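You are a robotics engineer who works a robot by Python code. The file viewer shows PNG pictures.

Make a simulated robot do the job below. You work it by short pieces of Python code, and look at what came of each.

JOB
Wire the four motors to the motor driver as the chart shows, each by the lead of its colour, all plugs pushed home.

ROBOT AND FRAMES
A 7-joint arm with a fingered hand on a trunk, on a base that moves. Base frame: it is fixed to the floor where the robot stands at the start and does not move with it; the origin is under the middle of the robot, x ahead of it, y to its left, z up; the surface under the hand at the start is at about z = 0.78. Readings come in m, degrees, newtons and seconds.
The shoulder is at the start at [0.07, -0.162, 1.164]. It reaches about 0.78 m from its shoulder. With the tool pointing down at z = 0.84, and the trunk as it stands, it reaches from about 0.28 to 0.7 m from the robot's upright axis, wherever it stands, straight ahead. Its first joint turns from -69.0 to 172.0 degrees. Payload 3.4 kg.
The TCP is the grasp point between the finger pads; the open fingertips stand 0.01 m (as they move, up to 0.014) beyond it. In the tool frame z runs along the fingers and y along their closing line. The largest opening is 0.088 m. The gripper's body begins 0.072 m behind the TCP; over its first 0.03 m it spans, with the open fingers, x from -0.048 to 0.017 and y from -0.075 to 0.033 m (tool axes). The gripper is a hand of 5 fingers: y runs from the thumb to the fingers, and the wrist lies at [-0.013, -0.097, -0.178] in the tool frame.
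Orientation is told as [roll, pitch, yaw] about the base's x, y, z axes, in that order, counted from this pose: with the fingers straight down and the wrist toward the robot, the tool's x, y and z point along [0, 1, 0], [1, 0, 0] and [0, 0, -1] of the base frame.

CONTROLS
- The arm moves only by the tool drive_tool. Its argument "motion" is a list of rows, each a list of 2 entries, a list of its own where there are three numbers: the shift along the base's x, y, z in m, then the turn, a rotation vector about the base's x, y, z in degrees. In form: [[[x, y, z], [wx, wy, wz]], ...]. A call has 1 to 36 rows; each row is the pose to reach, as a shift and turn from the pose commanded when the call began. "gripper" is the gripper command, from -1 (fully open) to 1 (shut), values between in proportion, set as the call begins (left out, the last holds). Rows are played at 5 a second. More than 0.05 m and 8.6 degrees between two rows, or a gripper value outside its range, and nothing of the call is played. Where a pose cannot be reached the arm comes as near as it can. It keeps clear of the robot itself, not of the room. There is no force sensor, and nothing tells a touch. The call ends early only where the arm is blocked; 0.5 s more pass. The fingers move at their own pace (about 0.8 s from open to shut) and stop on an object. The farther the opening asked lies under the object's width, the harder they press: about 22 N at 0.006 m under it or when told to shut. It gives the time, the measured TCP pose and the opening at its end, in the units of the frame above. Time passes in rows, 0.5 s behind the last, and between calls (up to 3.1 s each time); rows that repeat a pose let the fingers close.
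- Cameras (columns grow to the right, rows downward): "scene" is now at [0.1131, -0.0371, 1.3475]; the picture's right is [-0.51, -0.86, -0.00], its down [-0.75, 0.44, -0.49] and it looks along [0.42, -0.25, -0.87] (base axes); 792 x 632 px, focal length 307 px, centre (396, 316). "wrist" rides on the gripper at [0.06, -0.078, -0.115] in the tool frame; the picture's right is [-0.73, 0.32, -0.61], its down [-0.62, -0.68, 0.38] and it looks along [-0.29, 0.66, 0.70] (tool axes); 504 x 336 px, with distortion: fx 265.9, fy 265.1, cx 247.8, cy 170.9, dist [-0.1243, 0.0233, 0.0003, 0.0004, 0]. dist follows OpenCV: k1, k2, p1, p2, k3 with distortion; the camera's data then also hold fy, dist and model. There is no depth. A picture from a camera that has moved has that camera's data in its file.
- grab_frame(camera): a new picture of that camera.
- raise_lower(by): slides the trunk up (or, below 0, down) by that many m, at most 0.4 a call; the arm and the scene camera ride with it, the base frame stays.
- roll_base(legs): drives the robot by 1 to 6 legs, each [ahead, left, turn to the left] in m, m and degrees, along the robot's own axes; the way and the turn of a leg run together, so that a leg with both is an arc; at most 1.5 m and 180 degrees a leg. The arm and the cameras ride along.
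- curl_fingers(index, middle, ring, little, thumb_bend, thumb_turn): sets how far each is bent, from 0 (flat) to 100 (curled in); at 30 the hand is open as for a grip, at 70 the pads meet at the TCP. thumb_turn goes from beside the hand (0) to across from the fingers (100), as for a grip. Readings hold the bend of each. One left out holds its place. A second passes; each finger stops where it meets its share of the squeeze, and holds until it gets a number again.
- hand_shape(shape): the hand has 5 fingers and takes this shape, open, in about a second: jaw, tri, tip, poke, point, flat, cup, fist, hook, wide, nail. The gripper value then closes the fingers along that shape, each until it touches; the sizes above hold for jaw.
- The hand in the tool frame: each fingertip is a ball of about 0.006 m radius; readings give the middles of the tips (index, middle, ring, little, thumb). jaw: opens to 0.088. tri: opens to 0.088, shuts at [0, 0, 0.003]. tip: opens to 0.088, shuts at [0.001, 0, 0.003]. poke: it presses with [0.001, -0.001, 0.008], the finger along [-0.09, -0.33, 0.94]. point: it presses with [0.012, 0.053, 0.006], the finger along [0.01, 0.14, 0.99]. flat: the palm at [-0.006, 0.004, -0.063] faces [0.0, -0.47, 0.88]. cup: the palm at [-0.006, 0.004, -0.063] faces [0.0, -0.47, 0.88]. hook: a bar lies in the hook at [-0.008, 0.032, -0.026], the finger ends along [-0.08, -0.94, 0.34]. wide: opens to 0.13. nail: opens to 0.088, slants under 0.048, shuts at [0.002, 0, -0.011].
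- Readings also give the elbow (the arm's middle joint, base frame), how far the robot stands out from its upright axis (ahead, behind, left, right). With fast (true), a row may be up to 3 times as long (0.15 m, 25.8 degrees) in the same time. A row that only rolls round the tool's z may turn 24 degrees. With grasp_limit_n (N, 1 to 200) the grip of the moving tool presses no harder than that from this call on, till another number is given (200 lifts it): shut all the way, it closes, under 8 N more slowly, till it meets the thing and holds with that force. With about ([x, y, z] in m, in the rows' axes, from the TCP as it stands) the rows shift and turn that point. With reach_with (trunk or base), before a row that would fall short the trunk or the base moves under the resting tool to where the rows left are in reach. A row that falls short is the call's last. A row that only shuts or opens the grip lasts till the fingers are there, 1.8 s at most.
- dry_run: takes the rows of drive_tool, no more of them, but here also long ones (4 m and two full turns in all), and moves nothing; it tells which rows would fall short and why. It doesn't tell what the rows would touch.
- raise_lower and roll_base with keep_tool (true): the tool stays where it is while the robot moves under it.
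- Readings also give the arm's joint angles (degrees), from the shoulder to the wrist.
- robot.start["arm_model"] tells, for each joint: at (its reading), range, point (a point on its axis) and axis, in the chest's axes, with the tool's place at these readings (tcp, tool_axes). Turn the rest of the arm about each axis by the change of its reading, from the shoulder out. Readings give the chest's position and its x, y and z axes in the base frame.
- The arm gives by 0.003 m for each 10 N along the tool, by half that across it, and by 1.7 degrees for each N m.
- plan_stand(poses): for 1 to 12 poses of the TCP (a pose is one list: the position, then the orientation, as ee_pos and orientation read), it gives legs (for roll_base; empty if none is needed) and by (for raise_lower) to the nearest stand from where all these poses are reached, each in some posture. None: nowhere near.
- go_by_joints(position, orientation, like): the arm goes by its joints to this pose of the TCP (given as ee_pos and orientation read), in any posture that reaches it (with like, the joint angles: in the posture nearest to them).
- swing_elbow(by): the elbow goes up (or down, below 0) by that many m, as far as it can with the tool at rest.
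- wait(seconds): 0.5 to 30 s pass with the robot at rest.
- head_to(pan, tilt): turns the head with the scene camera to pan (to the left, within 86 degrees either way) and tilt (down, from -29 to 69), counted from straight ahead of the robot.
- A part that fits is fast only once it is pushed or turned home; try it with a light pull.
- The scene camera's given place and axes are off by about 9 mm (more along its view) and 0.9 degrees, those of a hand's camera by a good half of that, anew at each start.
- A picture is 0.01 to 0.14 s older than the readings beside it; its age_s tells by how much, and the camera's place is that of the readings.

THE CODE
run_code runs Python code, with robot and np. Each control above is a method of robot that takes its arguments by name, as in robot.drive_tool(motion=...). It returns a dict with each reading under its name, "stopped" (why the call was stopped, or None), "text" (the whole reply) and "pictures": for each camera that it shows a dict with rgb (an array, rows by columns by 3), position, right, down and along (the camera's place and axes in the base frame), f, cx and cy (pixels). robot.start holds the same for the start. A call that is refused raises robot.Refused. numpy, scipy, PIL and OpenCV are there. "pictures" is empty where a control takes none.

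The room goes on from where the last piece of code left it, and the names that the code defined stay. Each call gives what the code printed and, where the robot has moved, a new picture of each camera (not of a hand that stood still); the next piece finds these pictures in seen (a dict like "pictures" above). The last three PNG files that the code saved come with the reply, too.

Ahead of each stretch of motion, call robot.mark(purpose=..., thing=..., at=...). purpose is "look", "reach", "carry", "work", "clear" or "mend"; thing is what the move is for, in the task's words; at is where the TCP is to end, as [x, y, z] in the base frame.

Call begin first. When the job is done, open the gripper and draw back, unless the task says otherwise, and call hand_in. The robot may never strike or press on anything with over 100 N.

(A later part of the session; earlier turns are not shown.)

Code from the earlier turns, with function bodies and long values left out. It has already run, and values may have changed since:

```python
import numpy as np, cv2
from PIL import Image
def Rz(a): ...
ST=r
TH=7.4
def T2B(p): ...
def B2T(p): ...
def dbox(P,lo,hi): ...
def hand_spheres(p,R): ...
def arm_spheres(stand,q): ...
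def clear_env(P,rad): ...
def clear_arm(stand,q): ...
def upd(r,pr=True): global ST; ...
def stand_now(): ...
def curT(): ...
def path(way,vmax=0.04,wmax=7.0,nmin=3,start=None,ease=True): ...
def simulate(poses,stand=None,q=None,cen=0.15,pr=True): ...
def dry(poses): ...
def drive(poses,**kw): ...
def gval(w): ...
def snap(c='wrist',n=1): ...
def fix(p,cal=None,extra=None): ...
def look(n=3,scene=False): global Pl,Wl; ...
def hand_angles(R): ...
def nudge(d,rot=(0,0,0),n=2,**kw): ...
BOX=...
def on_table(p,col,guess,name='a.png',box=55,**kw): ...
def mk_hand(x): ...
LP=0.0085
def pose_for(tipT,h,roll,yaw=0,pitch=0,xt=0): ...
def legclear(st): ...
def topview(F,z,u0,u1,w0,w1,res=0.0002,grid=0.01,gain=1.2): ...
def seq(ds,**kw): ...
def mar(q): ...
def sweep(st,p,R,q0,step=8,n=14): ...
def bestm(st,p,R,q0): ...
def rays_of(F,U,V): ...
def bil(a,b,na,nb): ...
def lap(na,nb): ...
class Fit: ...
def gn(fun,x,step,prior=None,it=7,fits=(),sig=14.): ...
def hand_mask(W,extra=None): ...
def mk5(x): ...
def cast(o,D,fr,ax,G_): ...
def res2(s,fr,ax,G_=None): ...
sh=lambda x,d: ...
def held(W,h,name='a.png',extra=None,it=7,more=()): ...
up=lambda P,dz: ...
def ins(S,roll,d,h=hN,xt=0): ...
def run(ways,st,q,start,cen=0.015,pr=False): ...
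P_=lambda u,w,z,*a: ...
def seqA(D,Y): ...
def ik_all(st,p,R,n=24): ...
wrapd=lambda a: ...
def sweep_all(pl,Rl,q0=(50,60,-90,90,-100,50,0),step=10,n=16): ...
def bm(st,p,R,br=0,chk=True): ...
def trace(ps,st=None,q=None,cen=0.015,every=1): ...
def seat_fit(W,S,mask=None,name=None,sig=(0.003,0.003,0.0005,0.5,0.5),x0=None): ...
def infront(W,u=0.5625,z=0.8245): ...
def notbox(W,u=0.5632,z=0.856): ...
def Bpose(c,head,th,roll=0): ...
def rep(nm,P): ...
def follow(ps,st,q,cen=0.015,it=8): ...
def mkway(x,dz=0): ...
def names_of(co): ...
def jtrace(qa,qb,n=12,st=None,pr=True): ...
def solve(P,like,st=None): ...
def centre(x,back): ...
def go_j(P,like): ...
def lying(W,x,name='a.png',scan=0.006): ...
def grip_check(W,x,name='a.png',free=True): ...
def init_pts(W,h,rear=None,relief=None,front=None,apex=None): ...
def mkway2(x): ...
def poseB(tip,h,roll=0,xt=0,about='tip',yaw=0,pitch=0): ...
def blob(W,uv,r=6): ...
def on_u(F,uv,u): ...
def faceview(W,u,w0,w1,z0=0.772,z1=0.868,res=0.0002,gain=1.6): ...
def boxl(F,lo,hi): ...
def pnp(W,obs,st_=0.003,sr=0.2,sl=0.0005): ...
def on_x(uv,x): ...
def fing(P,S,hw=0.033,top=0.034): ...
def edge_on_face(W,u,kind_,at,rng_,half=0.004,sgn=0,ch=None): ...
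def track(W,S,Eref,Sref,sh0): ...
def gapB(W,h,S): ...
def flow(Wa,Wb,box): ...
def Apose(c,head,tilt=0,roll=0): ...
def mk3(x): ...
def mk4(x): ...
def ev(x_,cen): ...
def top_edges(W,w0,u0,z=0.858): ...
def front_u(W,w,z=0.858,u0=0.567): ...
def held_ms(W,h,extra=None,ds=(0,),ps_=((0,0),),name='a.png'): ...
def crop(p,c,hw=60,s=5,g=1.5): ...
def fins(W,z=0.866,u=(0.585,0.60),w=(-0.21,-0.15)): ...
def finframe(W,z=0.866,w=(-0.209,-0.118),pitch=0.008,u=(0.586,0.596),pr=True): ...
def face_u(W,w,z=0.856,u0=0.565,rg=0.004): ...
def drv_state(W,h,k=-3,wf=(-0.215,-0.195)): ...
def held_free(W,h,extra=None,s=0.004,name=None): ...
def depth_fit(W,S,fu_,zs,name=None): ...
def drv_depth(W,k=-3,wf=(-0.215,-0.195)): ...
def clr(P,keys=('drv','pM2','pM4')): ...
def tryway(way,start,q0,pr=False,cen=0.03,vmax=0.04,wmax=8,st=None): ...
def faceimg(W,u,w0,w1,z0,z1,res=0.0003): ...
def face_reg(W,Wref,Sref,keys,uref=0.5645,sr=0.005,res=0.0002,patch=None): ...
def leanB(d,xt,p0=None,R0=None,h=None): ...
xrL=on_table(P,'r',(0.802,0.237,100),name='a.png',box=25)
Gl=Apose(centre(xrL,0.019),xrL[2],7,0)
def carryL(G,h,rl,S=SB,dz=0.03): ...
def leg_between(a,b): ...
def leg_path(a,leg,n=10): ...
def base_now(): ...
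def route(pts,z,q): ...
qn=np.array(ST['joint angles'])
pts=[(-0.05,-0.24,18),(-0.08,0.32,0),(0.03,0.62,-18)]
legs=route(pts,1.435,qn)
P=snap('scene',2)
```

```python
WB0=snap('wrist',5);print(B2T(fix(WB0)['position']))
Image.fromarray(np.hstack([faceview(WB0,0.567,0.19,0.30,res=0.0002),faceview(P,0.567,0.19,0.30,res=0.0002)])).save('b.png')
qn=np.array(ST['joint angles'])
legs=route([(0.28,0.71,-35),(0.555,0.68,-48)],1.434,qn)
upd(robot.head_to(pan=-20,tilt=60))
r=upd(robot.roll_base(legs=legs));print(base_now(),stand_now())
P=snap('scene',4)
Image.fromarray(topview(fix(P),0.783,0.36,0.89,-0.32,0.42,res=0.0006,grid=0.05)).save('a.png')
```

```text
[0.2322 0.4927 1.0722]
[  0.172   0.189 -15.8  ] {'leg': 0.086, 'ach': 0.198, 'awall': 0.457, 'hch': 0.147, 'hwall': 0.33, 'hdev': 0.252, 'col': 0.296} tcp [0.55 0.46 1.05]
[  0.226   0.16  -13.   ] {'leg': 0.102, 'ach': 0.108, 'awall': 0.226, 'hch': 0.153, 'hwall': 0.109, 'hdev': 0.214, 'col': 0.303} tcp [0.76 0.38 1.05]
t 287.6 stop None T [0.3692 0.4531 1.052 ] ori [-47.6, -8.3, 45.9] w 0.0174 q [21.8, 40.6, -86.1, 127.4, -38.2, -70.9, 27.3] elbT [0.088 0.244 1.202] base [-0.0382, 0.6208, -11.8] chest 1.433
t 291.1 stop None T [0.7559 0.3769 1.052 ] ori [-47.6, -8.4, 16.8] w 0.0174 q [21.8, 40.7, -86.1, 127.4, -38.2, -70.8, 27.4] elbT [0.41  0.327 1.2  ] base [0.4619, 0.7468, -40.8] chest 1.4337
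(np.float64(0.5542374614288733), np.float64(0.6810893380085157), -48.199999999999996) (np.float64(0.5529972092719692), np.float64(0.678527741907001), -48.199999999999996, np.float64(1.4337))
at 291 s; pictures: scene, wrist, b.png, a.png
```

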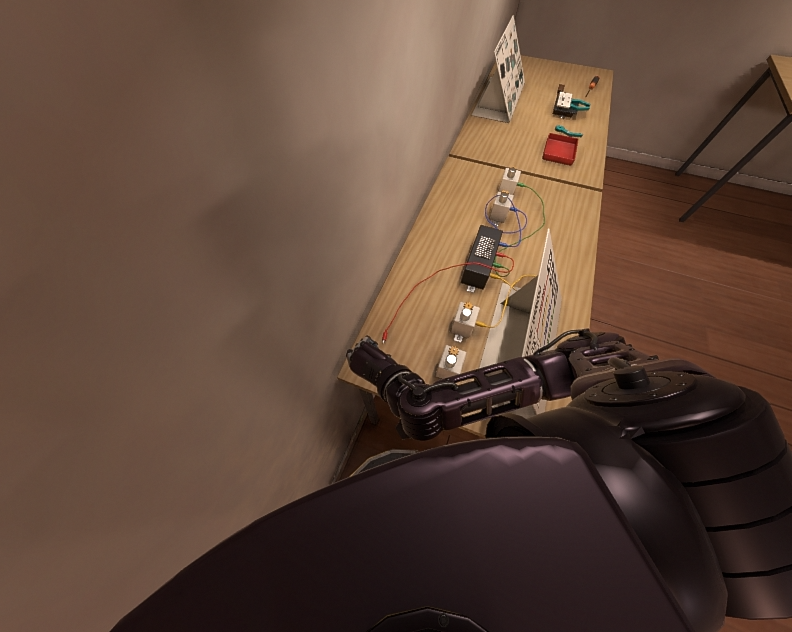

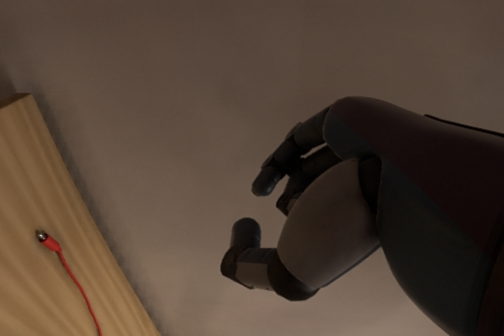

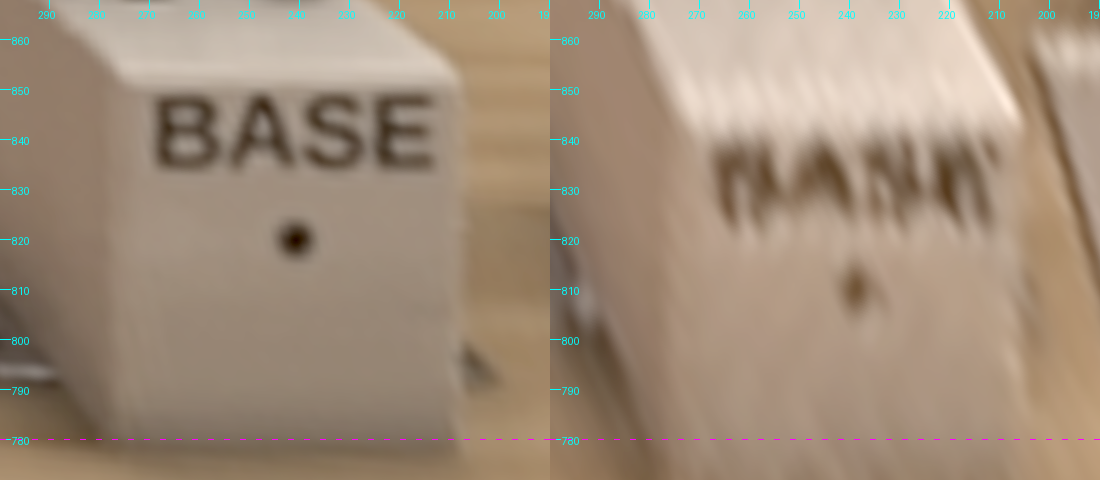

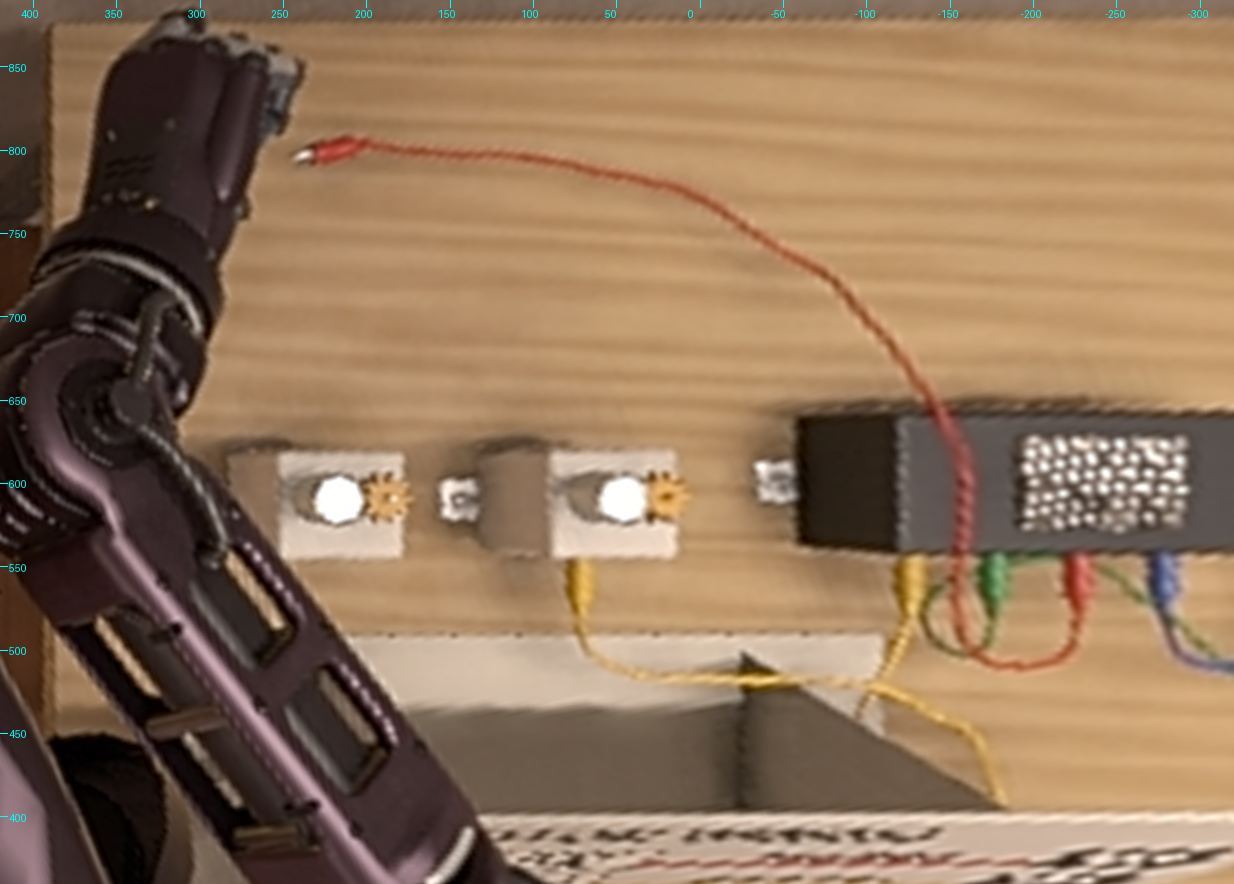

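```python
W=snap('wrist',3);xrL=on_table(W,'r',xrL,name='a.png',box=25)
Gl=Apose(centre(xrL,0.019),xrL[2],7,0);st=stand_now();qn=np.array(ST['joint angles'])
for zt in (1.28,1.31,1.33):
    dz=st[3]-zt;Gp=up(Gl,0.05+dz)
    ps=path([Gp],vmax=0.045,wmax=8);q,_,_,_=simulate(ps,cen=0.03)
    s2=(*st[:3],zt);print(zt,{k:round(float(v),3) for k,v in clear_arm(s2,q).items()})
    q2=trace(path([Gl],start=up(Gl,0.05),vmax=0.025),st=s2,q=q,cen=0.03,every=9)
    P_a,rad,_,_=arm_spheres(s2,q2);print('elbow',P_a[5].round(3))
dry(ps)
```

```text
edge bias 0.11 plug [  0.798    0.2336 102.0444] rms 0.17 30
sim n 9 err 0.0000 marg 14 {'a_chart': 0.071, 'a_table': 0.324, 'a_wall': 0.135, 'a_dev': 0.237, 'a_self': 0.042, 'h_chart': 0.195, 'h_table': 0.202, 'h_wall': 0.055, 'h_dev': 0.185} q [ 57.  37. -92.  65. 113. -35. -53.]
1.28 {'chart': 0.044, 'table': 0.17, 'wall': 0.135, 'dev': 0.106, 'self': 0.074}
0 [0.803 0.215 0.818] [55, 36, -89, 63, 111, -36, -54] m45 e0.000 arm ch37 dev99 self72 | hand ch210 dev97 tab42 wall55
4 [0.803 0.215 0.775] [47, 29, -77, 50, 109, -40, -64] m41 e0.000 arm ch19 dev65 self59 | hand ch218 dev76 tab-1 wall55
elbow [0.528 0.277 1.092]
sim n 9 err 0.0000 marg 14 {'a_chart': 0.072, 'a_table': 0.294, 'a_wall': 0.135, 'a_dev': 0.209, 'a_self': 0.042, 'h_chart': 0.188, 'h_table': 0.172, 'h_wall': 0.055, 'h_dev': 0.171} q [ 54.  33. -89.  56. 117. -35. -60.]
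1.31 {'chart': 0.059, 'table': 0.17, 'wall': 0.135, 'dev': 0.107, 'self': 0.066}
0 [0.803 0.215 0.818] [52, 31, -86, 54, 115, -37, -62] m44 e0.000 arm ch53 dev102 self64 | hand ch210 dev97 tab42 wall55
4 [0.803 0.215 0.775] [45, 22, -72, 36, 112, -43, -75] m34 e0.000 arm ch49 dev70 self46 | hand ch218 dev76 tab-1 wall55
elbow [0.555 0.299 1.106]
sim n 9 err 0.0000 marg 14 {'a_chart': 0.068, 'a_table': 0.274, 'a_wall': 0.135, 'a_dev': 0.191, 'a_self': 0.043, 'h_chart': 0.183, 'h_table': 0.152, 'h_wall': 0.055, 'h_dev': 0.161} q [ 50.  29. -85.  50. 117. -37. -66.]
1.33 {'chart': 0.067, 'table': 0.17, 'wall': 0.135, 'dev': 0.107, 'self': 0.06}
0 [0.803 0.215 0.818] [49, 28, -82, 47, 115, -39, -67] m42 e0.000 arm ch63 dev102 self57 | hand ch210 dev97 tab42 wall55
4 [0.803 0.215 0.775] [46, 11, -63, 12, 114, -49, -92] m10 e0.000 arm ch103 dev77 self26 | hand ch218 dev76 tab-1 wall55
elbow [0.607 0.325 1.124]
dry: every row is in reach
at 291 s; pictures: scene, wrist, a.png
```

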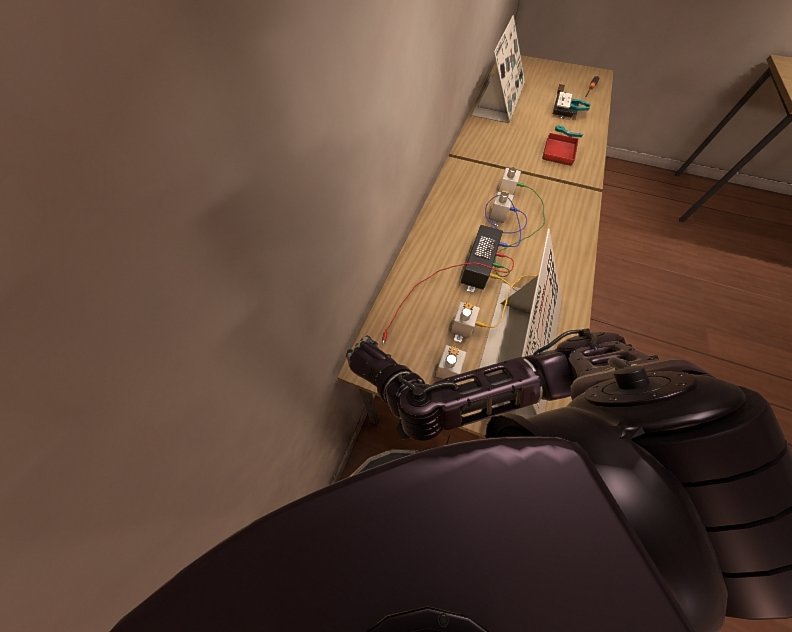

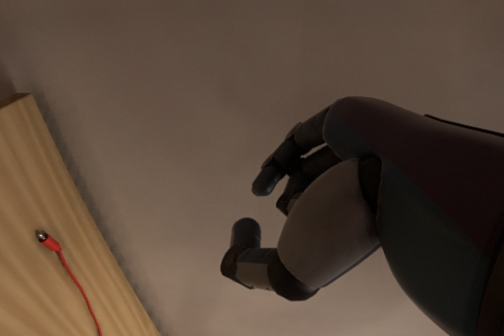

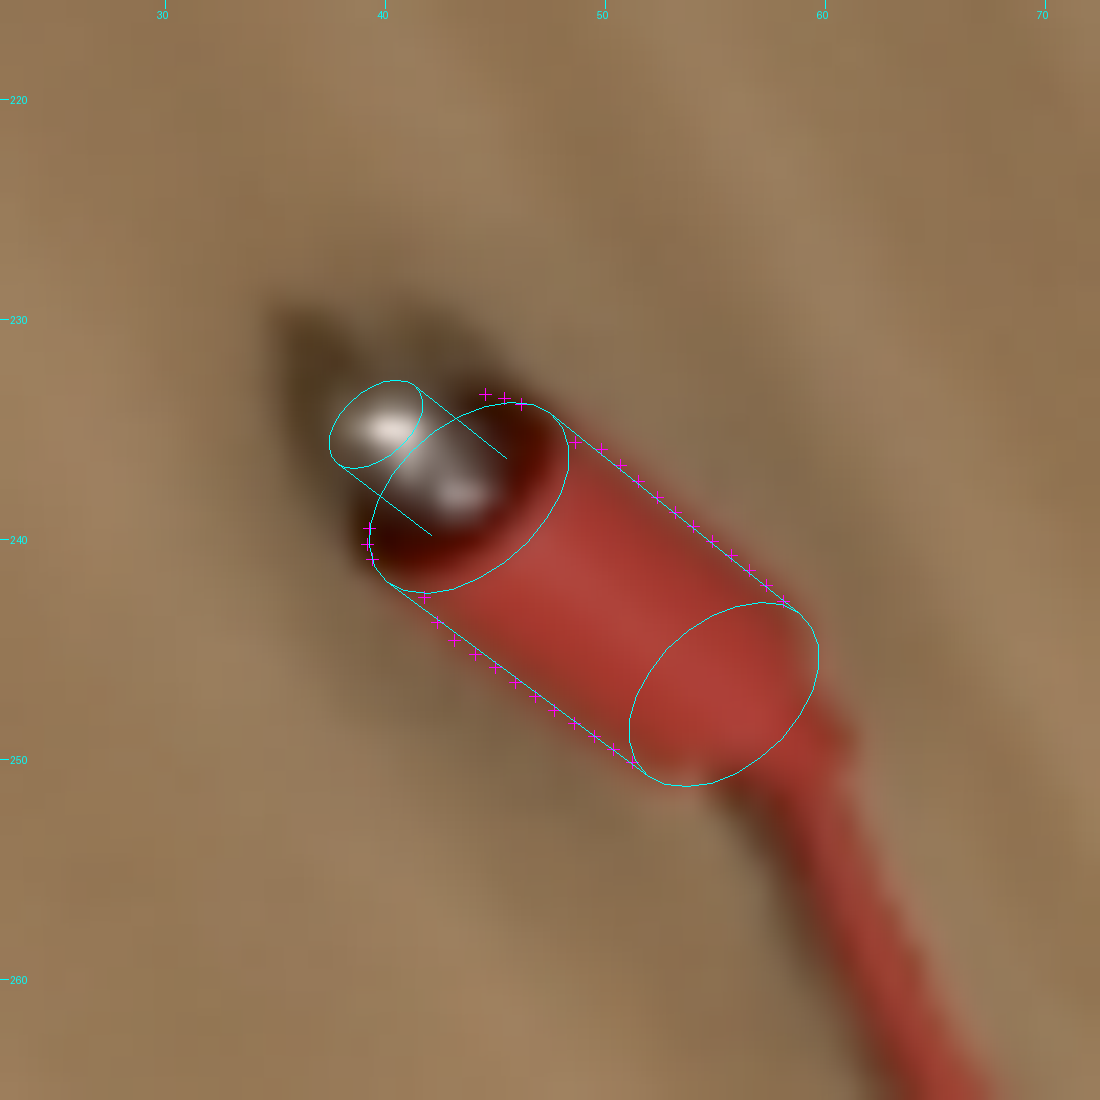

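```python
dz=st[3]-1.31;Gp=up(Gl,0.05+dz);ps=path([Gp],vmax=0.035,wmax=5.5);trace(ps,cen=0.03,every=2)
drive(ps,gripper=gval(0.0235))
qn=np.array(ST['joint angles']);s2=(*stand_now()[:3],1.31);print({k:round(float(v),3) for k,v in clear_arm(s2,qn).items()})
q2=trace(path([Gl],start=up(Gl,0.05),vmax=0.025),st=s2,q=qn,cen=0.0,every=9)
```

```text
0 [0.758 0.37  1.048] [21, 41, -83, 127, -34, -68, 27] m13 e0.000 arm ch109 dev274 self37 | hand ch215 dev216 tab265 wall109
2 [0.766 0.342 1.03 ] [25, 44, -78, 123, -18, -58, 27] m21 e0.000 arm ch96 dev263 self78 | hand ch197 dev197 tab250 wall100
4 [0.774 0.314 1.012] [32, 46, -78, 116, -1, -47, 24] m28 e0.000 arm ch77 dev245 self88 | hand ch188 dev183 tab234 wall91
6 [0.782 0.286 0.994] [40, 46, -82, 105, 20, -35, 18] m39 e0.000 arm ch74 dev230 self88 | hand ch191 dev175 tab217 wall81
8 [0.79  0.258 0.976] [53, 44, -94, 91, 50, -23, 2] m53 e0.000 arm ch75 dev222 self85 | hand ch201 dev172 tab200 wall72
10 [0.799 0.23  0.959] [60, 37, -102, 71, 109, -21, -47] m45 e0.000 arm ch100 dev214 self76 | hand ch211 dev171 tab182 wall62
12 [0.803 0.215 0.949] [53, 33, -88, 56, 115, -36, -60] m45 e0.000 arm ch111 dev209 self66 | hand ch217 dev171 tab172 wall55
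t 294.5 stop None T [0.8047 0.2117 0.9482] ori [7.0, 0.2, 19.7] w 0.023 q [75.8, 21.9, -147.8, 56.5, 25.0, 26.4, 70.8] elbT [0.595 0.246 1.339] base [0.462, 0.7468, -40.8] chest 1.4318
{'chart': 0.141, 'table': 0.172, 'wall': 0.132, 'dev': 0.109, 'self': 0.058}
0 [0.803 0.215 0.818] [74, 22, -147, 55, 25, 26, 70] m0 e0.000 arm ch136 dev102 self58 | hand ch210 dev97 tab42 wall55
4 [0.803 0.215 0.775] [64, 16, -146, 37, 26, 34, 71] m1 e0.000 arm ch116 dev77 self45 | hand ch218 dev76 tab-1 wall55
at 295 s; pictures: scene, wrist
```

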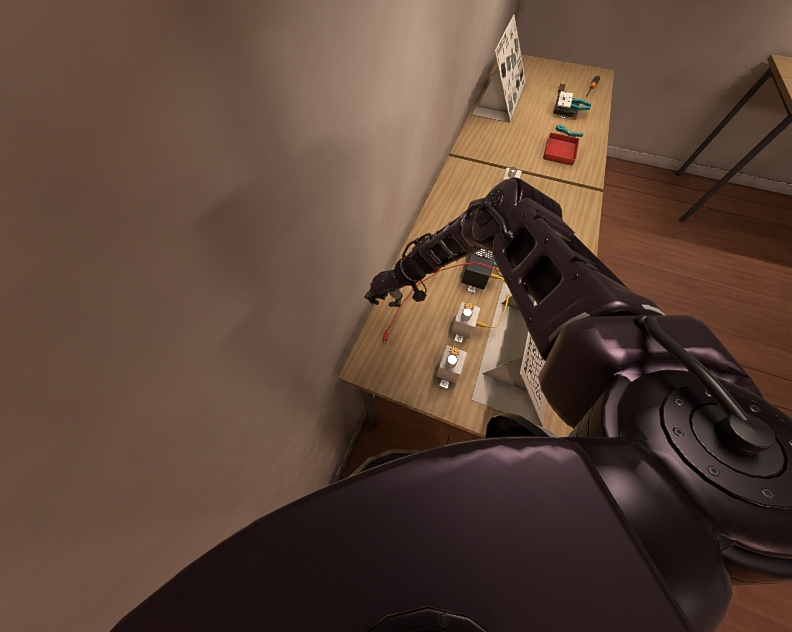

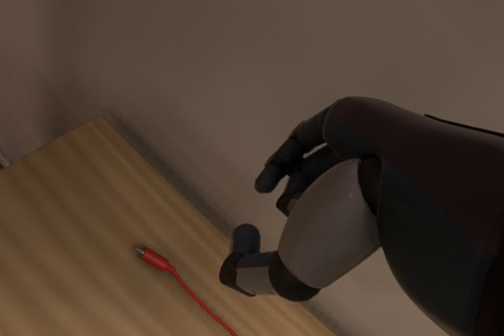

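```python
upd(robot.raise_lower(by=float(1.31-stand_now()[3])))
W=look(3,True);xrL=on_table(W,'r',xrL,name='a.png');xrL=lying(W,xrL,name='b.png')
Image.fromarray(topview(fix(Pl),0.783,0.36,0.89,-0.12,0.42,res=0.0005,grid=0.05)).save('c.png')
```

```text
t 296.6 stop None T [0.8039 0.2126 0.8267] ori [7.0, 0.2, 19.7] w 0.023 q [75.2, 22.4, -146.0, 56.2, 22.0, 26.1, 72.5] elbT [0.589 0.246 1.214] base [0.462, 0.7468, -40.8] chest 1.3126
tcpT [0.8053 0.2111 0.8257] hand [12.29  0.28  6.94]
edge bias 0.28 plug [  0.7997   0.2339 102.1466] rms 0.05 30
lying [  0.7998   0.2343 102.0753] rms 1.14
at 297 s; pictures: scene, wrist, a.png, b.png, c.png
```

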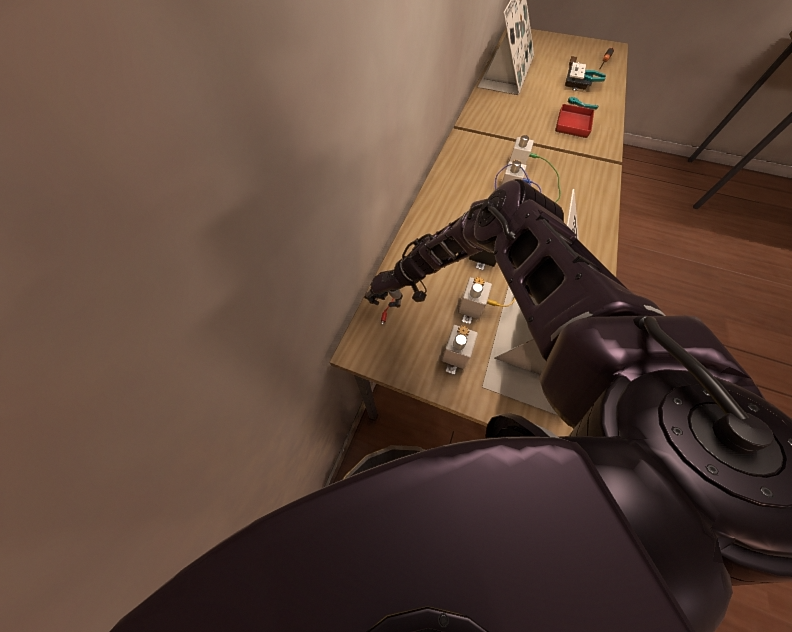

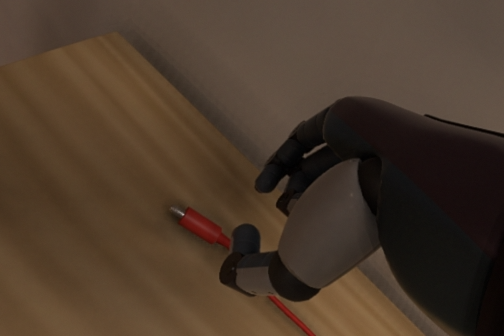

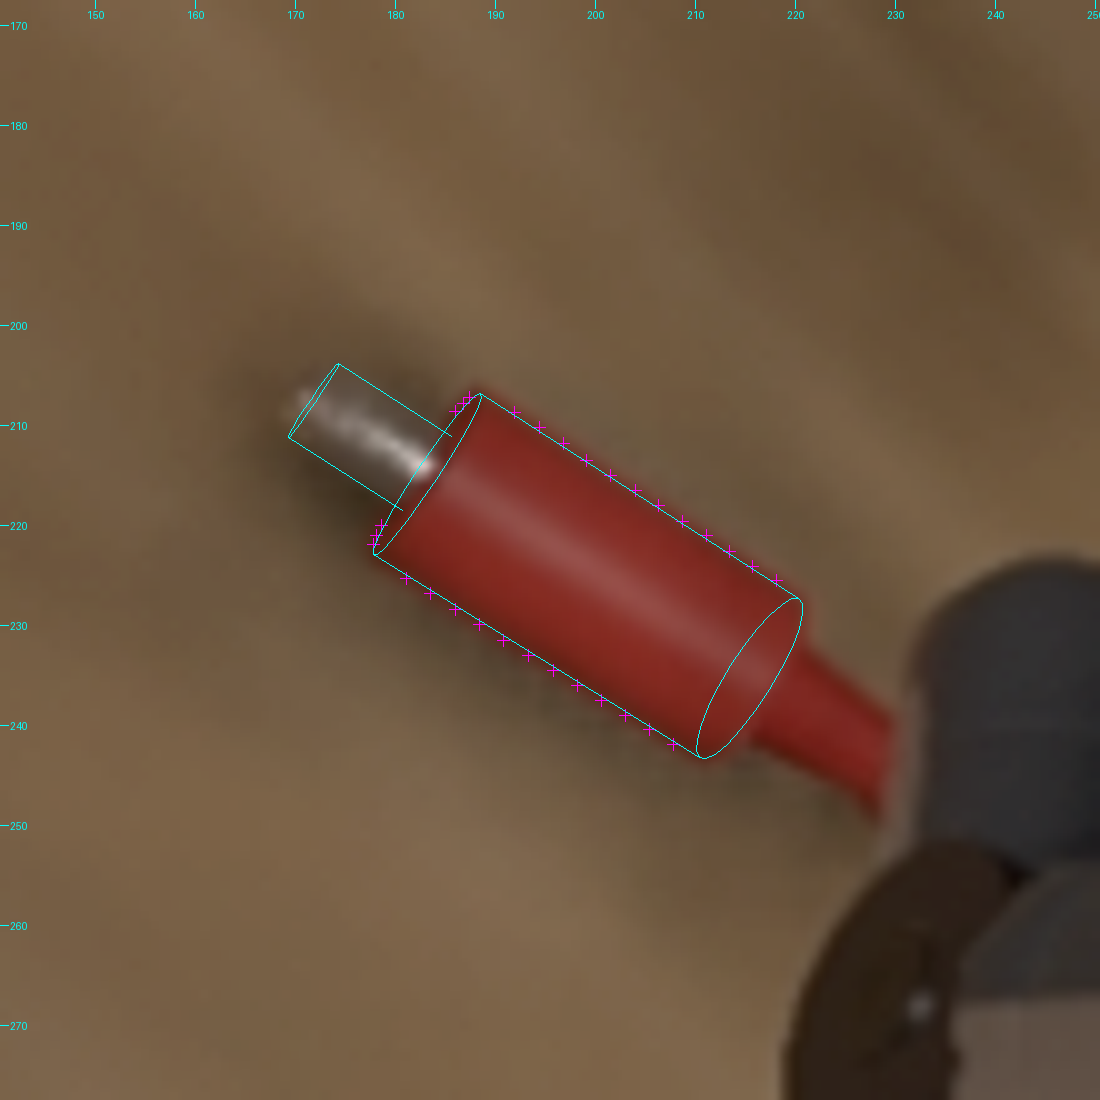

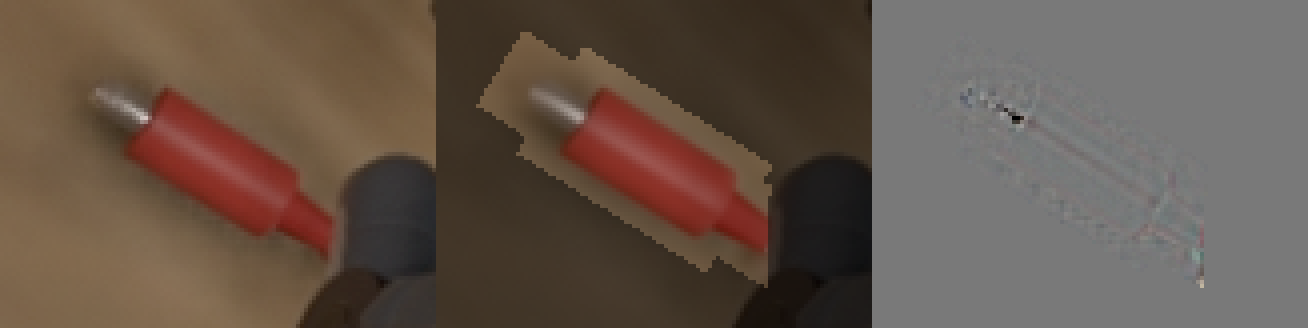

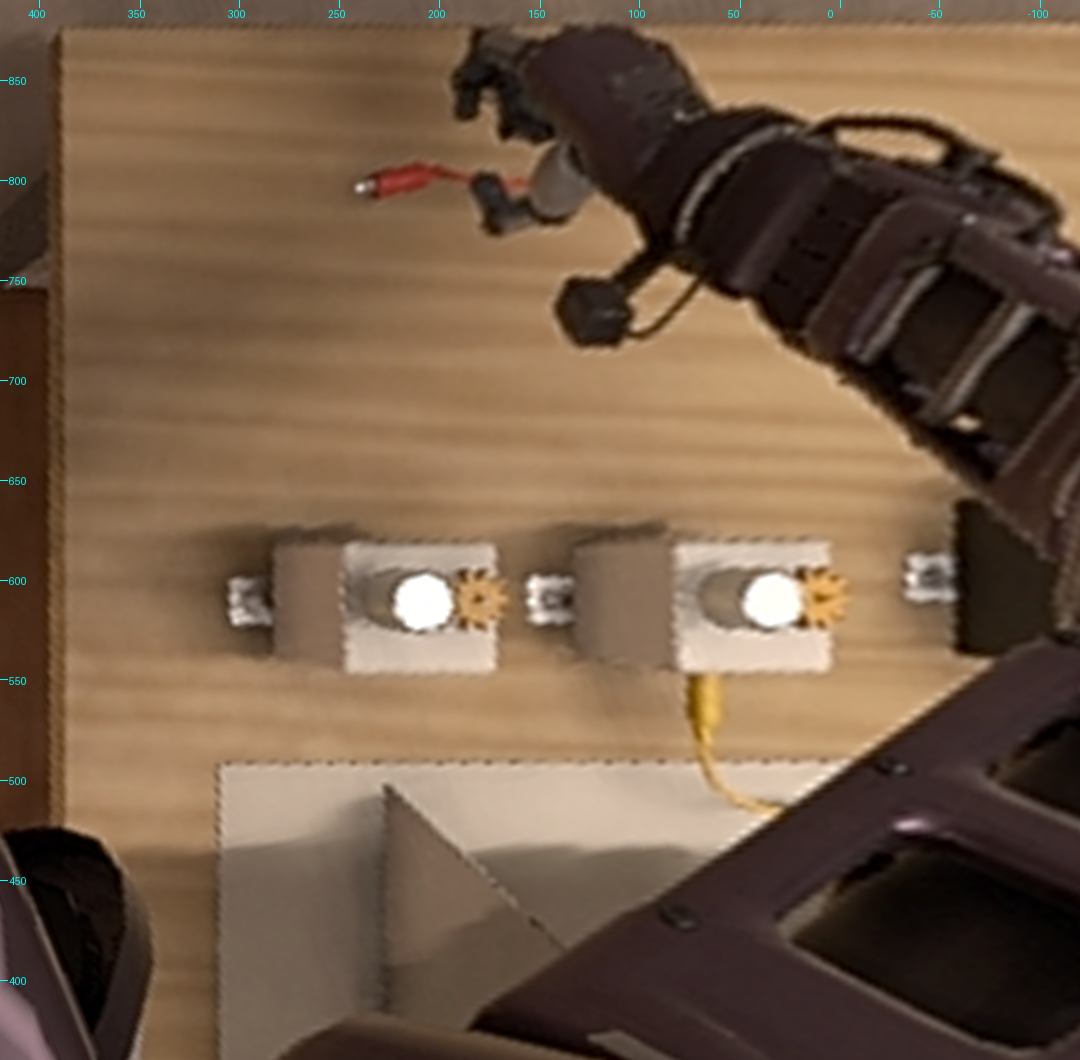

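```python
Gl=Apose(centre(xrL,0.0195),xrL[2],7,0)
ps=path([up(Gl,0.02),up(Gl,0.0008)],vmax=0.02,nmin=4);t=dry(ps)
if 'every row' in t:
    drive(ps);W=look(3);xrL=grip_check(W,xrL)
```

```text
dry: every row is in reach
t 298.0 stop None T [0.8036 0.2173 0.7755] ori [7.3, -0.2, 19.7] w 0.023 q [62.5, 19.0, -136.8, 38.7, 12.4, 32.3, 76.1] elbT [0.59  0.277 1.155] base [0.462, 0.7468, -40.8] chest 1.3111
tcpT [0.8041 0.2154 0.7765] hand [12.29 -0.22  7.16]
lying [  0.8003   0.2335 102.6296] rms 1.26
axis - mid of tips (T mm) [ 1.   0.2 -1.6] front dist 18.3 skew -0.4
free [  0.8011   0.2334   0.7852 102.3444   0.047 ]
axis - mid of tips (T mm) [ 1.6  0.4 -2.4] front dist 18.1 skew -0.1
at 298 s; pictures: scene, wrist, a.png
```

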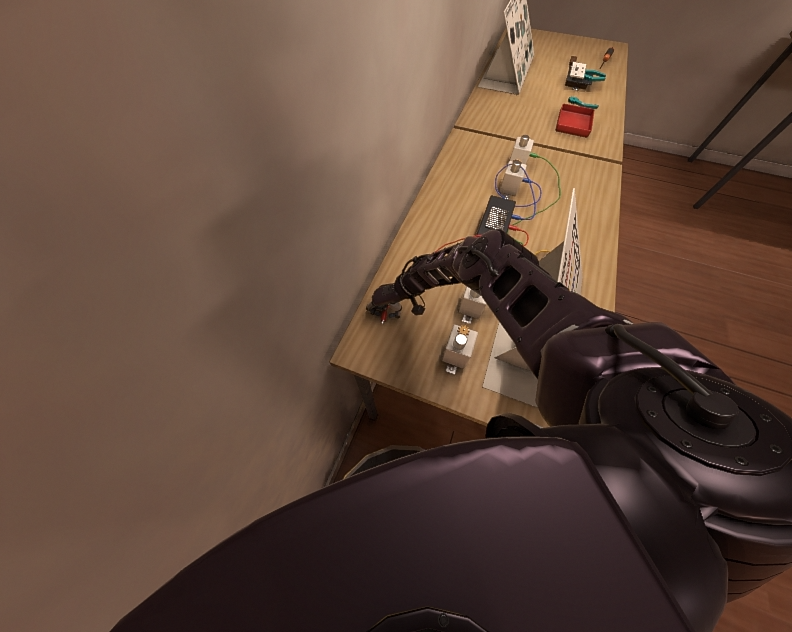

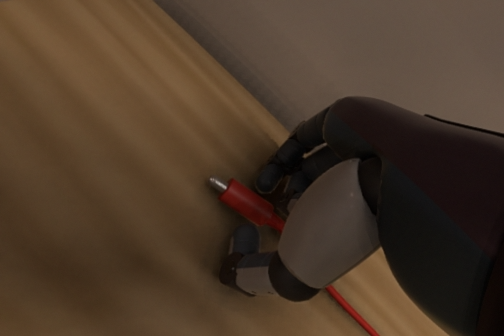

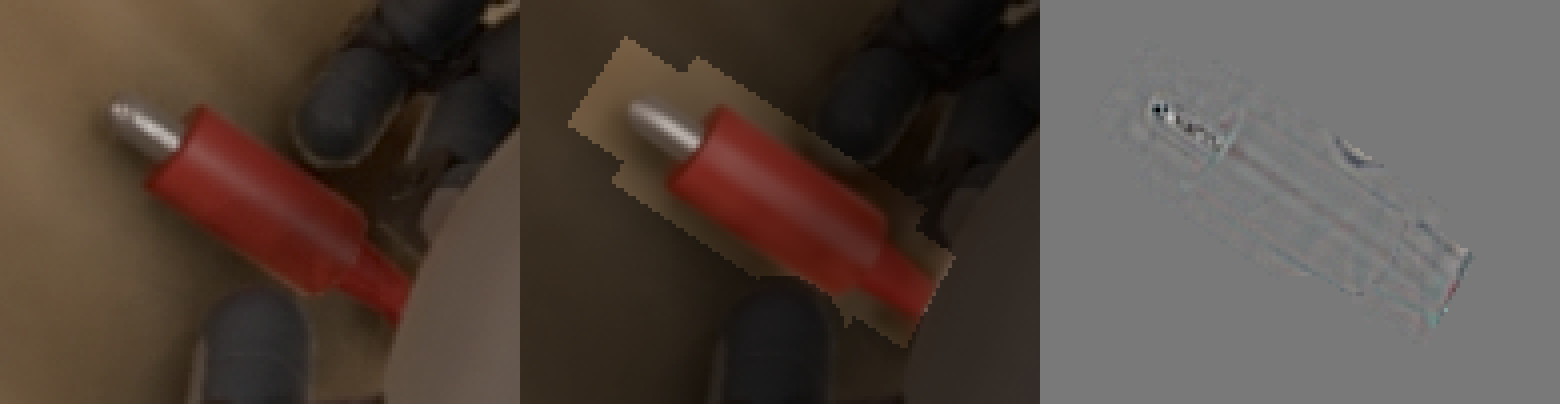

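```python
seq([(0.9,-1.3,-1.6)]*4,gripper=1.0,grasp_limit_n=5)
if ST['gripper_width']>0.0098:seq([(0,0,0)],gripper=1.0)
robot.mark(purpose="carry",thing="red lead's left plug",at=list(map(float,T2B([0.53,0.24,0.817]))))
nudge([0,0,0.024],n=3)
W=look(3);print(ST['fingertips'])
hl=held_ms(W,[0.002,-0.002,-0.011,0.0185,0,-5],ps_=((0,0),(0,5),(-4,3),(-4,9)),name='a.png');hlf=held_free(W,hl)
```

```text
t 299.2 stop None T [0.8054 0.2152 0.7748] ori [7.2, -0.2, 19.7] w 0.0099 q [60.8, 19.0, -132.7, 36.3, 6.7, 33.2, 78.7] elbT [0.591 0.277 1.149] base [0.462, 0.7468, -40.8] chest 1.3114
t 300.3 stop None T [0.8055 0.2151 0.775 ] ori [7.2, -0.3, 19.7] w 0.008 q [60.7, 18.9, -132.7, 36.2, 6.7, 33.3, 78.7] elbT [0.593 0.281 1.149] base [0.462, 0.7468, -40.8] chest 1.3114
t 301.3 stop None T [0.8034 0.2161 0.7975] ori [7.0, -0.2, 19.3] w 0.008 q [65.5, 23.9, -130.5, 48.0, -0.1, 27.6, 83.6] elbT [0.573 0.259 1.174] base [0.462, 0.7468, -40.8] chest 1.3117
tcpT [0.8038 0.2136 0.7982] hand [11.88 -0.12  7.18]
[[0.0031, 0.0074, -0.0107], [-0.0079, -0.0017, -0.0479], [-0.0215, -0.0033, -0.0544], [-0.0306, -0.0057, -0.0578], [0.0026, -0.0137, -0.0121]]
  138.2 [  2.8  -2.  -11.4  18.8] [ 0.9 -9. ]
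  180.6 [  2.8  -1.7 -10.8  17.9] [ 1.2 -6.3]
  160.2 [  2.9  -1.5 -10.8  18.2] [-2.2 -6.2]
  204.0 [  2.9  -1.3 -10.3  17.7] [-2.5 -1.7]
  free [  2.8  -1.4 -10.6  19.4] [-2.6 -5.5] sd [0.2 0.4 0.5 0.3] [0.6 0.7] mid [  2.8  -3.2 -11.4] rms 1.25
at 301 s; pictures: scene, wrist, a.png
```

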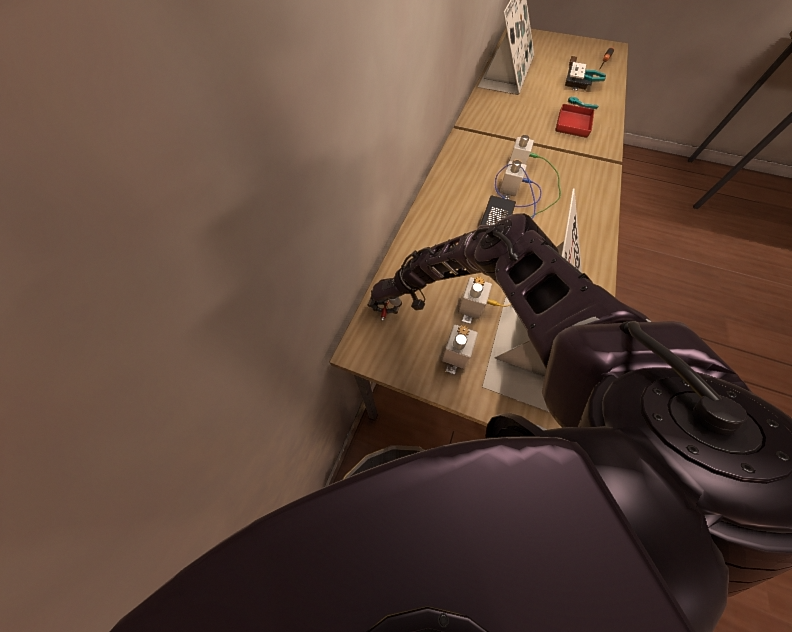

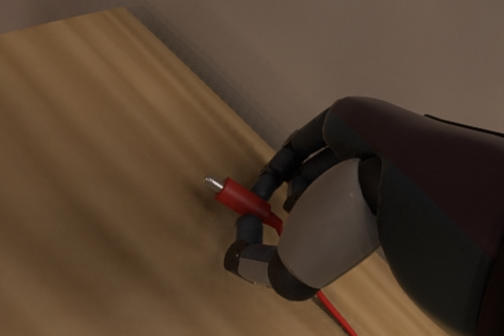

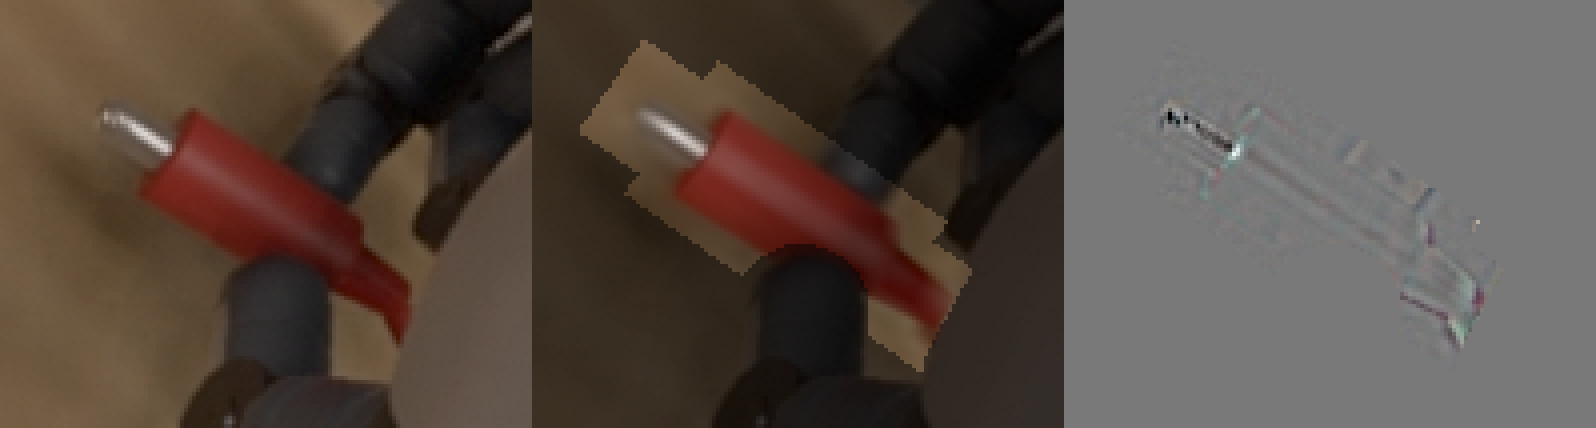

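```python
hl=hlf.copy();SB=np.array([0.564,0.246,0.8245])
for k in ('sh','base'):BOX[k][0][0]=0.564
BOX['sht'][1][2]=0.897;BOX['baset'][1][2]=0.897
qn=np.array(ST['joint angles']);p,R=curT();st=stand_now()
for dz,rl in ((0.09,-25),(0.12,-25),(0.12,-15)):
    s2=(*st[:3],st[3]+dz);start=(p+[0,0,dz],R)
    PreB=pose_for(SB+[-0.016,0,0.002],hl,rl)
    way=[P_(0.765,0.14,0.96,-8,0,7),P_(0.675,0.055,0.985,-45,-4,6),P_(0.575,0.06,0.975,-82,-12,3),P_(0.55,0.16,0.945,-90,-18,2),(PreB[0]+[0.008,0,0.06],PreB[1]),PreB]
    ps=path(way,start=start,vmax=0.036,wmax=7);simulate(ps+[pose_for(SB+[0.0085,0,0],hl,rl)],stand=s2,q=qn,cen=0.03)
    if (dz,rl)==(0.12,-25):trace(ps,st=s2,q=qn,cen=0.03,every=1)
```

```text
sim n 25 err 0.0079 marg 0 {'a_chart': 0.013, 'a_table': 0.105, 'a_wall': 0.142, 'a_dev': 0.099, 'a_self': 0.062, 'h_chart': 0.012, 'h_table': 0.029, 'h_wall': 0.061, 'h_dev': 0.011} q [ -7.  36. -54.  77. -53. -67. 137.]
sim n 25 err 0.0000 marg 1 {'a_chart': 0.014, 'a_table': 0.105, 'a_wall': 0.143, 'a_dev': 0.099, 'a_self': 0.061, 'h_chart': 0.012, 'h_table': 0.029, 'h_wall': 0.062, 'h_dev': 0.011} q [ -2.  32. -59.  65. -54. -65. 145.]
0 [0.798 0.2   0.927] [66, 27, -128, 49, -3, 27, 87] m19 e0.000 arm ch159 dev178 self61 | hand ch202 dev156 tab150 wall62
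1 [0.785 0.174 0.943] [68, 31, -127, 53, -5, 24, 93] m20 e0.000 arm ch145 dev185 self68 | hand ch190 dev154 tab166 wall74
2 [0.772 0.15  0.956] [70, 34, -127, 55, -7, 21, 98] m20 e0.000 arm ch132 dev192 self74 | hand ch179 dev145 tab179 wall87
3 [0.758 0.13  0.963] [70, 38, -126, 58, -8, 17, 102] m21 e0.000 arm ch119 dev195 self79 | hand ch166 dev135 tab187 wall102
4 [0.743 0.11  0.97 ] [71, 41, -125, 59, -8, 14, 105] m22 e0.000 arm ch105 dev198 self83 | hand ch154 dev127 tab194 wall118
5 [0.727 0.09  0.976] [71, 43, -125, 60, -7, 11, 108] m22 e0.000 arm ch94 dev202 self87 | hand ch142 dev120 tab200 wall135
6 [0.711 0.073 0.98 ] [71, 46, -125, 62, -6, 7, 110] m22 e0.000 arm ch91 dev205 self91 | hand ch131 dev114 tab205 wall153
7 [0.694 0.061 0.984] [72, 48, -125, 64, -3, 2, 111] m22 e0.000 arm ch92 dev207 self94 | hand ch122 dev108 tab208 wall172
8 [0.678 0.055 0.985] [71, 51, -124, 68, 1, -4, 110] m23 e0.000 arm ch83 dev207 self98 | hand ch112 dev103 tab210 wall191
9 [0.66  0.055 0.985] [69, 55, -120, 73, 3, -12, 108] m27 e0.000 arm ch79 dev205 self102 | hand ch102 dev97 tab210 wall211
10 [0.641 0.055 0.984] [64, 58, -113, 78, 3, -19, 107] m34 e0.000 arm ch67 dev204 self106 | hand ch90 dev92 tab208 wall232
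11 [0.622 0.056 0.982] [58, 61, -106, 81, 2, -27, 109] m41 e0.000 arm ch65 dev202 self109 | hand ch77 dev89 tab206 wall254
12 [0.603 0.057 0.98 ] [53, 63, -100, 84, 0, -34, 112] m47 e0.000 arm ch52 dev200 self111 | hand ch64 dev86 tab203 wall263
13 [0.587 0.058 0.978] [48, 63, -96, 86, -2, -40, 115] m41 e0.000 arm ch44 dev195 self112 | hand ch53 dev83 tab200 wall267
14 [0.575 0.06  0.975] [44, 63, -92, 87, -3, -47, 119] m34 e0.000 arm ch40 dev187 self111 | hand ch46 dev80 tab196 wall267
15 [0.566 0.079 0.969] [39, 63, -90, 91, -7, -54, 123] m27 e0.000 arm ch34 dev177 self112 | hand ch38 dev75 tab189 wall270
16 [0.558 0.118 0.959] [33, 63, -87, 97, -12, -64, 127] m17 e0.000 arm ch34 dev163 self111 | hand ch32 dev71 tab178 wall272
17 [0.551 0.156 0.947] [26, 60, -85, 100, -17, -73, 130] m8 e0.000 arm ch23 dev148 self108 | hand ch28 dev60 tab165 wall274
18 [0.543 0.187 0.931] [18, 58, -83, 100, -24, -77, 134] m4 e0.000 arm ch14 dev140 self104 | hand ch16 dev48 tab148 wall282
19 [0.535 0.219 0.91 ] [10, 53, -79, 97, -32, -80, 138] m1 e0.000 arm ch19 dev137 self99 | hand ch26 dev42 tab125 wall291
20 [0.528 0.239 0.886] [3, 48, -74, 91, -40, -79, 141] m2 e0.000 arm ch37 dev135 self91 | hand ch26 dev36 tab99 wall300
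21 [0.523 0.24  0.857] [0, 43, -70, 81, -45, -74, 144] m7 e0.000 arm ch44 dev123 self83 | hand ch17 dev32 tab70 wall305
22 [0.52 0.24 0.83] [-2, 38, -66, 71, -49, -69, 147] m12 e0.000 arm ch50 dev115 self75 | hand ch12 dev35 tab44 wall308
23 [0.518 0.24  0.817] [-3, 35, -63, 66, -53, -66, 148] m15 e0.000 arm ch53 dev112 self69 | hand ch12 dev36 tab31 wall310
sim n 25 err 0.0000 marg 5 {'a_chart': 0.014, 'a_table': 0.129, 'a_wall': 0.143, 'a_dev': 0.09, 'a_self': 0.061, 'h_chart': 0.006, 'h_table': 0.034, 'h_wall': 0.062, 'h_dev': 0.011} q [  0.  38. -63.  73. -39. -60. 139.]
at 301 s; pictures: none, as the robot has not moved
```

```python
dz=0.125;rl=-22;s2=(*st[:3],st[3]+dz);start=(p+[0,0,dz],R)
PreB=pose_for(SB+[-0.014,0,0.002],hl,rl);print(PreB[0],hand_angles(PreB[1]))
wayB=[P_(0.765,0.14,0.96,-8,0,7),P_(0.68,0.055,0.98,-45,-4,6),P_(0.59,0.06,0.965,-80,-10,3),P_(0.575,0.165,0.935,-88,-12,2),P_(0.545,0.25,0.895,-88,-16,3),(PreB[0]+[0.003,0.008,0.035],PreB[1]),PreB]
ps=path(wayB,start=start,vmax=0.036,wmax=7);trace(ps[10:],st=s2,q=simulate(ps[:10],stand=s2,q=qn,cen=0.03)[0],cen=0.03,every=1)
print([round(1000*min(dbox(np.array([x[0]+x[1]@(mk_hand(hl)[0]+LP*mk_hand(hl)[1])]),*b)[0] for b in BOX.values())) for x in ps])
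```

```text
[0.5202 0.2407 0.8169] [-90.3232 -21.983    6.0217]
sim n 10 err 0.0000 marg 19 {'a_chart': 0.081, 'a_table': 0.276, 'a_wall': 0.143, 'a_dev': 0.182, 'a_self': 0.061, 'h_chart': 0.103, 'h_table': 0.154, 'h_wall': 0.062, 'h_dev': 0.093} q [  66.   53. -118.   71.    3.  -11.  108.]
0 [0.645 0.056 0.978] [61, 57, -111, 75, 4, -19, 107] m36 e0.000 arm ch64 dev198 self104 | hand ch90 dev87 tab202 wall229
1 [0.625 0.056 0.975] [56, 59, -104, 78, 2, -26, 109] m43 e0.000 arm ch66 dev195 self106 | hand ch78 dev82 tab199 wall251
2 [0.608 0.058 0.971] [51, 60, -99, 81, 1, -33, 112] m48 e0.000 arm ch58 dev192 self108 | hand ch66 dev78 tab195 wall256
3 [0.595 0.059 0.967] [47, 60, -95, 82, 0, -40, 115] m41 e0.000 arm ch52 dev186 self108 | hand ch58 dev73 tab190 wall257
4 [0.587 0.065 0.962] [43, 60, -91, 84, -1, -45, 117] m36 e0.000 arm ch49 dev177 self107 | hand ch54 dev68 tab185 wall255
5 [0.583 0.096 0.954] [38, 60, -89, 89, -5, -53, 120] m28 e0.000 arm ch46 dev166 self107 | hand ch52 dev59 tab176 wall254
6 [0.579 0.137 0.943] [32, 59, -87, 95, -9, -62, 124] m19 e0.000 arm ch46 dev154 self106 | hand ch51 dev54 tab165 wall253
7 [0.573 0.173 0.932] [26, 57, -85, 98, -13, -69, 127] m12 e0.000 arm ch36 dev143 self104 | hand ch45 dev38 tab153 wall255
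8 [0.564 0.212 0.921] [19, 55, -83, 101, -20, -74, 130] m7 e0.000 arm ch26 dev142 self101 | hand ch35 dev30 tab141 wall265
9 [0.553 0.243 0.906] [12, 53, -80, 100, -26, -77, 132] m4 e0.000 arm ch31 dev147 self98 | hand ch39 dev28 tab126 wall277
10 [0.539 0.25  0.886] [6, 50, -76, 94, -33, -76, 136] m5 e0.000 arm ch33 dev140 self93 | hand ch39 dev33 tab104 wall291
11 [0.523 0.249 0.853] [1, 43, -71, 81, -42, -73, 144] m8 e0.000 arm ch45 dev127 self83 | hand ch22 dev31 tab69 wall305
12 [0.521 0.244 0.829] [-1, 39, -68, 72, -46, -67, 146] m14 e0.000 arm ch46 dev115 self76 | hand ch14 dev33 tab44 wall307
13 [0.52  0.241 0.817] [-2, 36, -64, 67, -49, -64, 147] m17 e0.000 arm ch47 dev108 self71 | hand ch10 dev34 tab32 wall308
[184, 182, 180, 173, 163, 155, 147, 139, 130, 119, 108, 96, 87, 80, 74, 66, 58, 55, 32, 18, 15, 11, 14, 14]
at 301 s; pictures: none, as the robot has not moved
```

```python
seq([(0,0,8)],gripper=1.0,grasp_limit_n=11)
upd(robot.raise_lower(by=0.12))
ps=path(wayB,vmax=0.036,wmax=7);simulate(ps,cen=0.03);t=dry(ps+[pose_for(SB+[0.0085,0,0],hl,rl)])
W=look(3,True);h_=held_ms(W,hl,ps_=((0,0),(-3,6)),name='a.png');h_=held_free(W,h_)
```

```text
t 302.0 stop None T [0.8064 0.2151 0.8071] ori [7.0, -0.2, 19.3] w 0.008 q [67.2, 24.8, -131.3, 51.0, -0.3, 26.4, 84.4] elbT [0.576 0.255 1.183] base [0.462, 0.7468, -40.8] chest 1.3117
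t 304.1 stop None T [0.805  0.2154 0.9262] ori [7.3, -0.2, 19.1] w 0.0068 q [66.6, 24.7, -130.5, 50.2, -1.1, 26.8, 84.7] elbT [0.573 0.254 1.301] base [0.462, 0.7468, -40.8] chest 1.4334
sim n 24 err 0.0000 marg 3 {'a_chart': 0.025, 'a_table': 0.114, 'a_wall': 0.143, 'a_dev': 0.108, 'a_self': 0.062, 'h_chart': 0.01, 'h_table': 0.032, 'h_wall': 0.061, 'h_dev': 0.028} q [ -2.  37. -65.  68. -48. -65. 147.]
dry: every row is in reach
tcpT [0.8045 0.2144 0.9257] hand [11.87 -0.07  7.2 ]
  165.7 [  3.   -1.1 -10.7  20.1] [-0.9 -3.8]
  179.2 [  3.   -1.1 -10.6  19.9] [-1.5 -3. ]
  free [  2.9  -0.9 -10.3  19.9] [-0.4 -4.2] sd [0.2 0.2 0.3 0.3] [0.4 0.4] mid [  2.9  -2.4 -11.6] rms 1.55
at 305 s; pictures: scene, wrist, a.png
```

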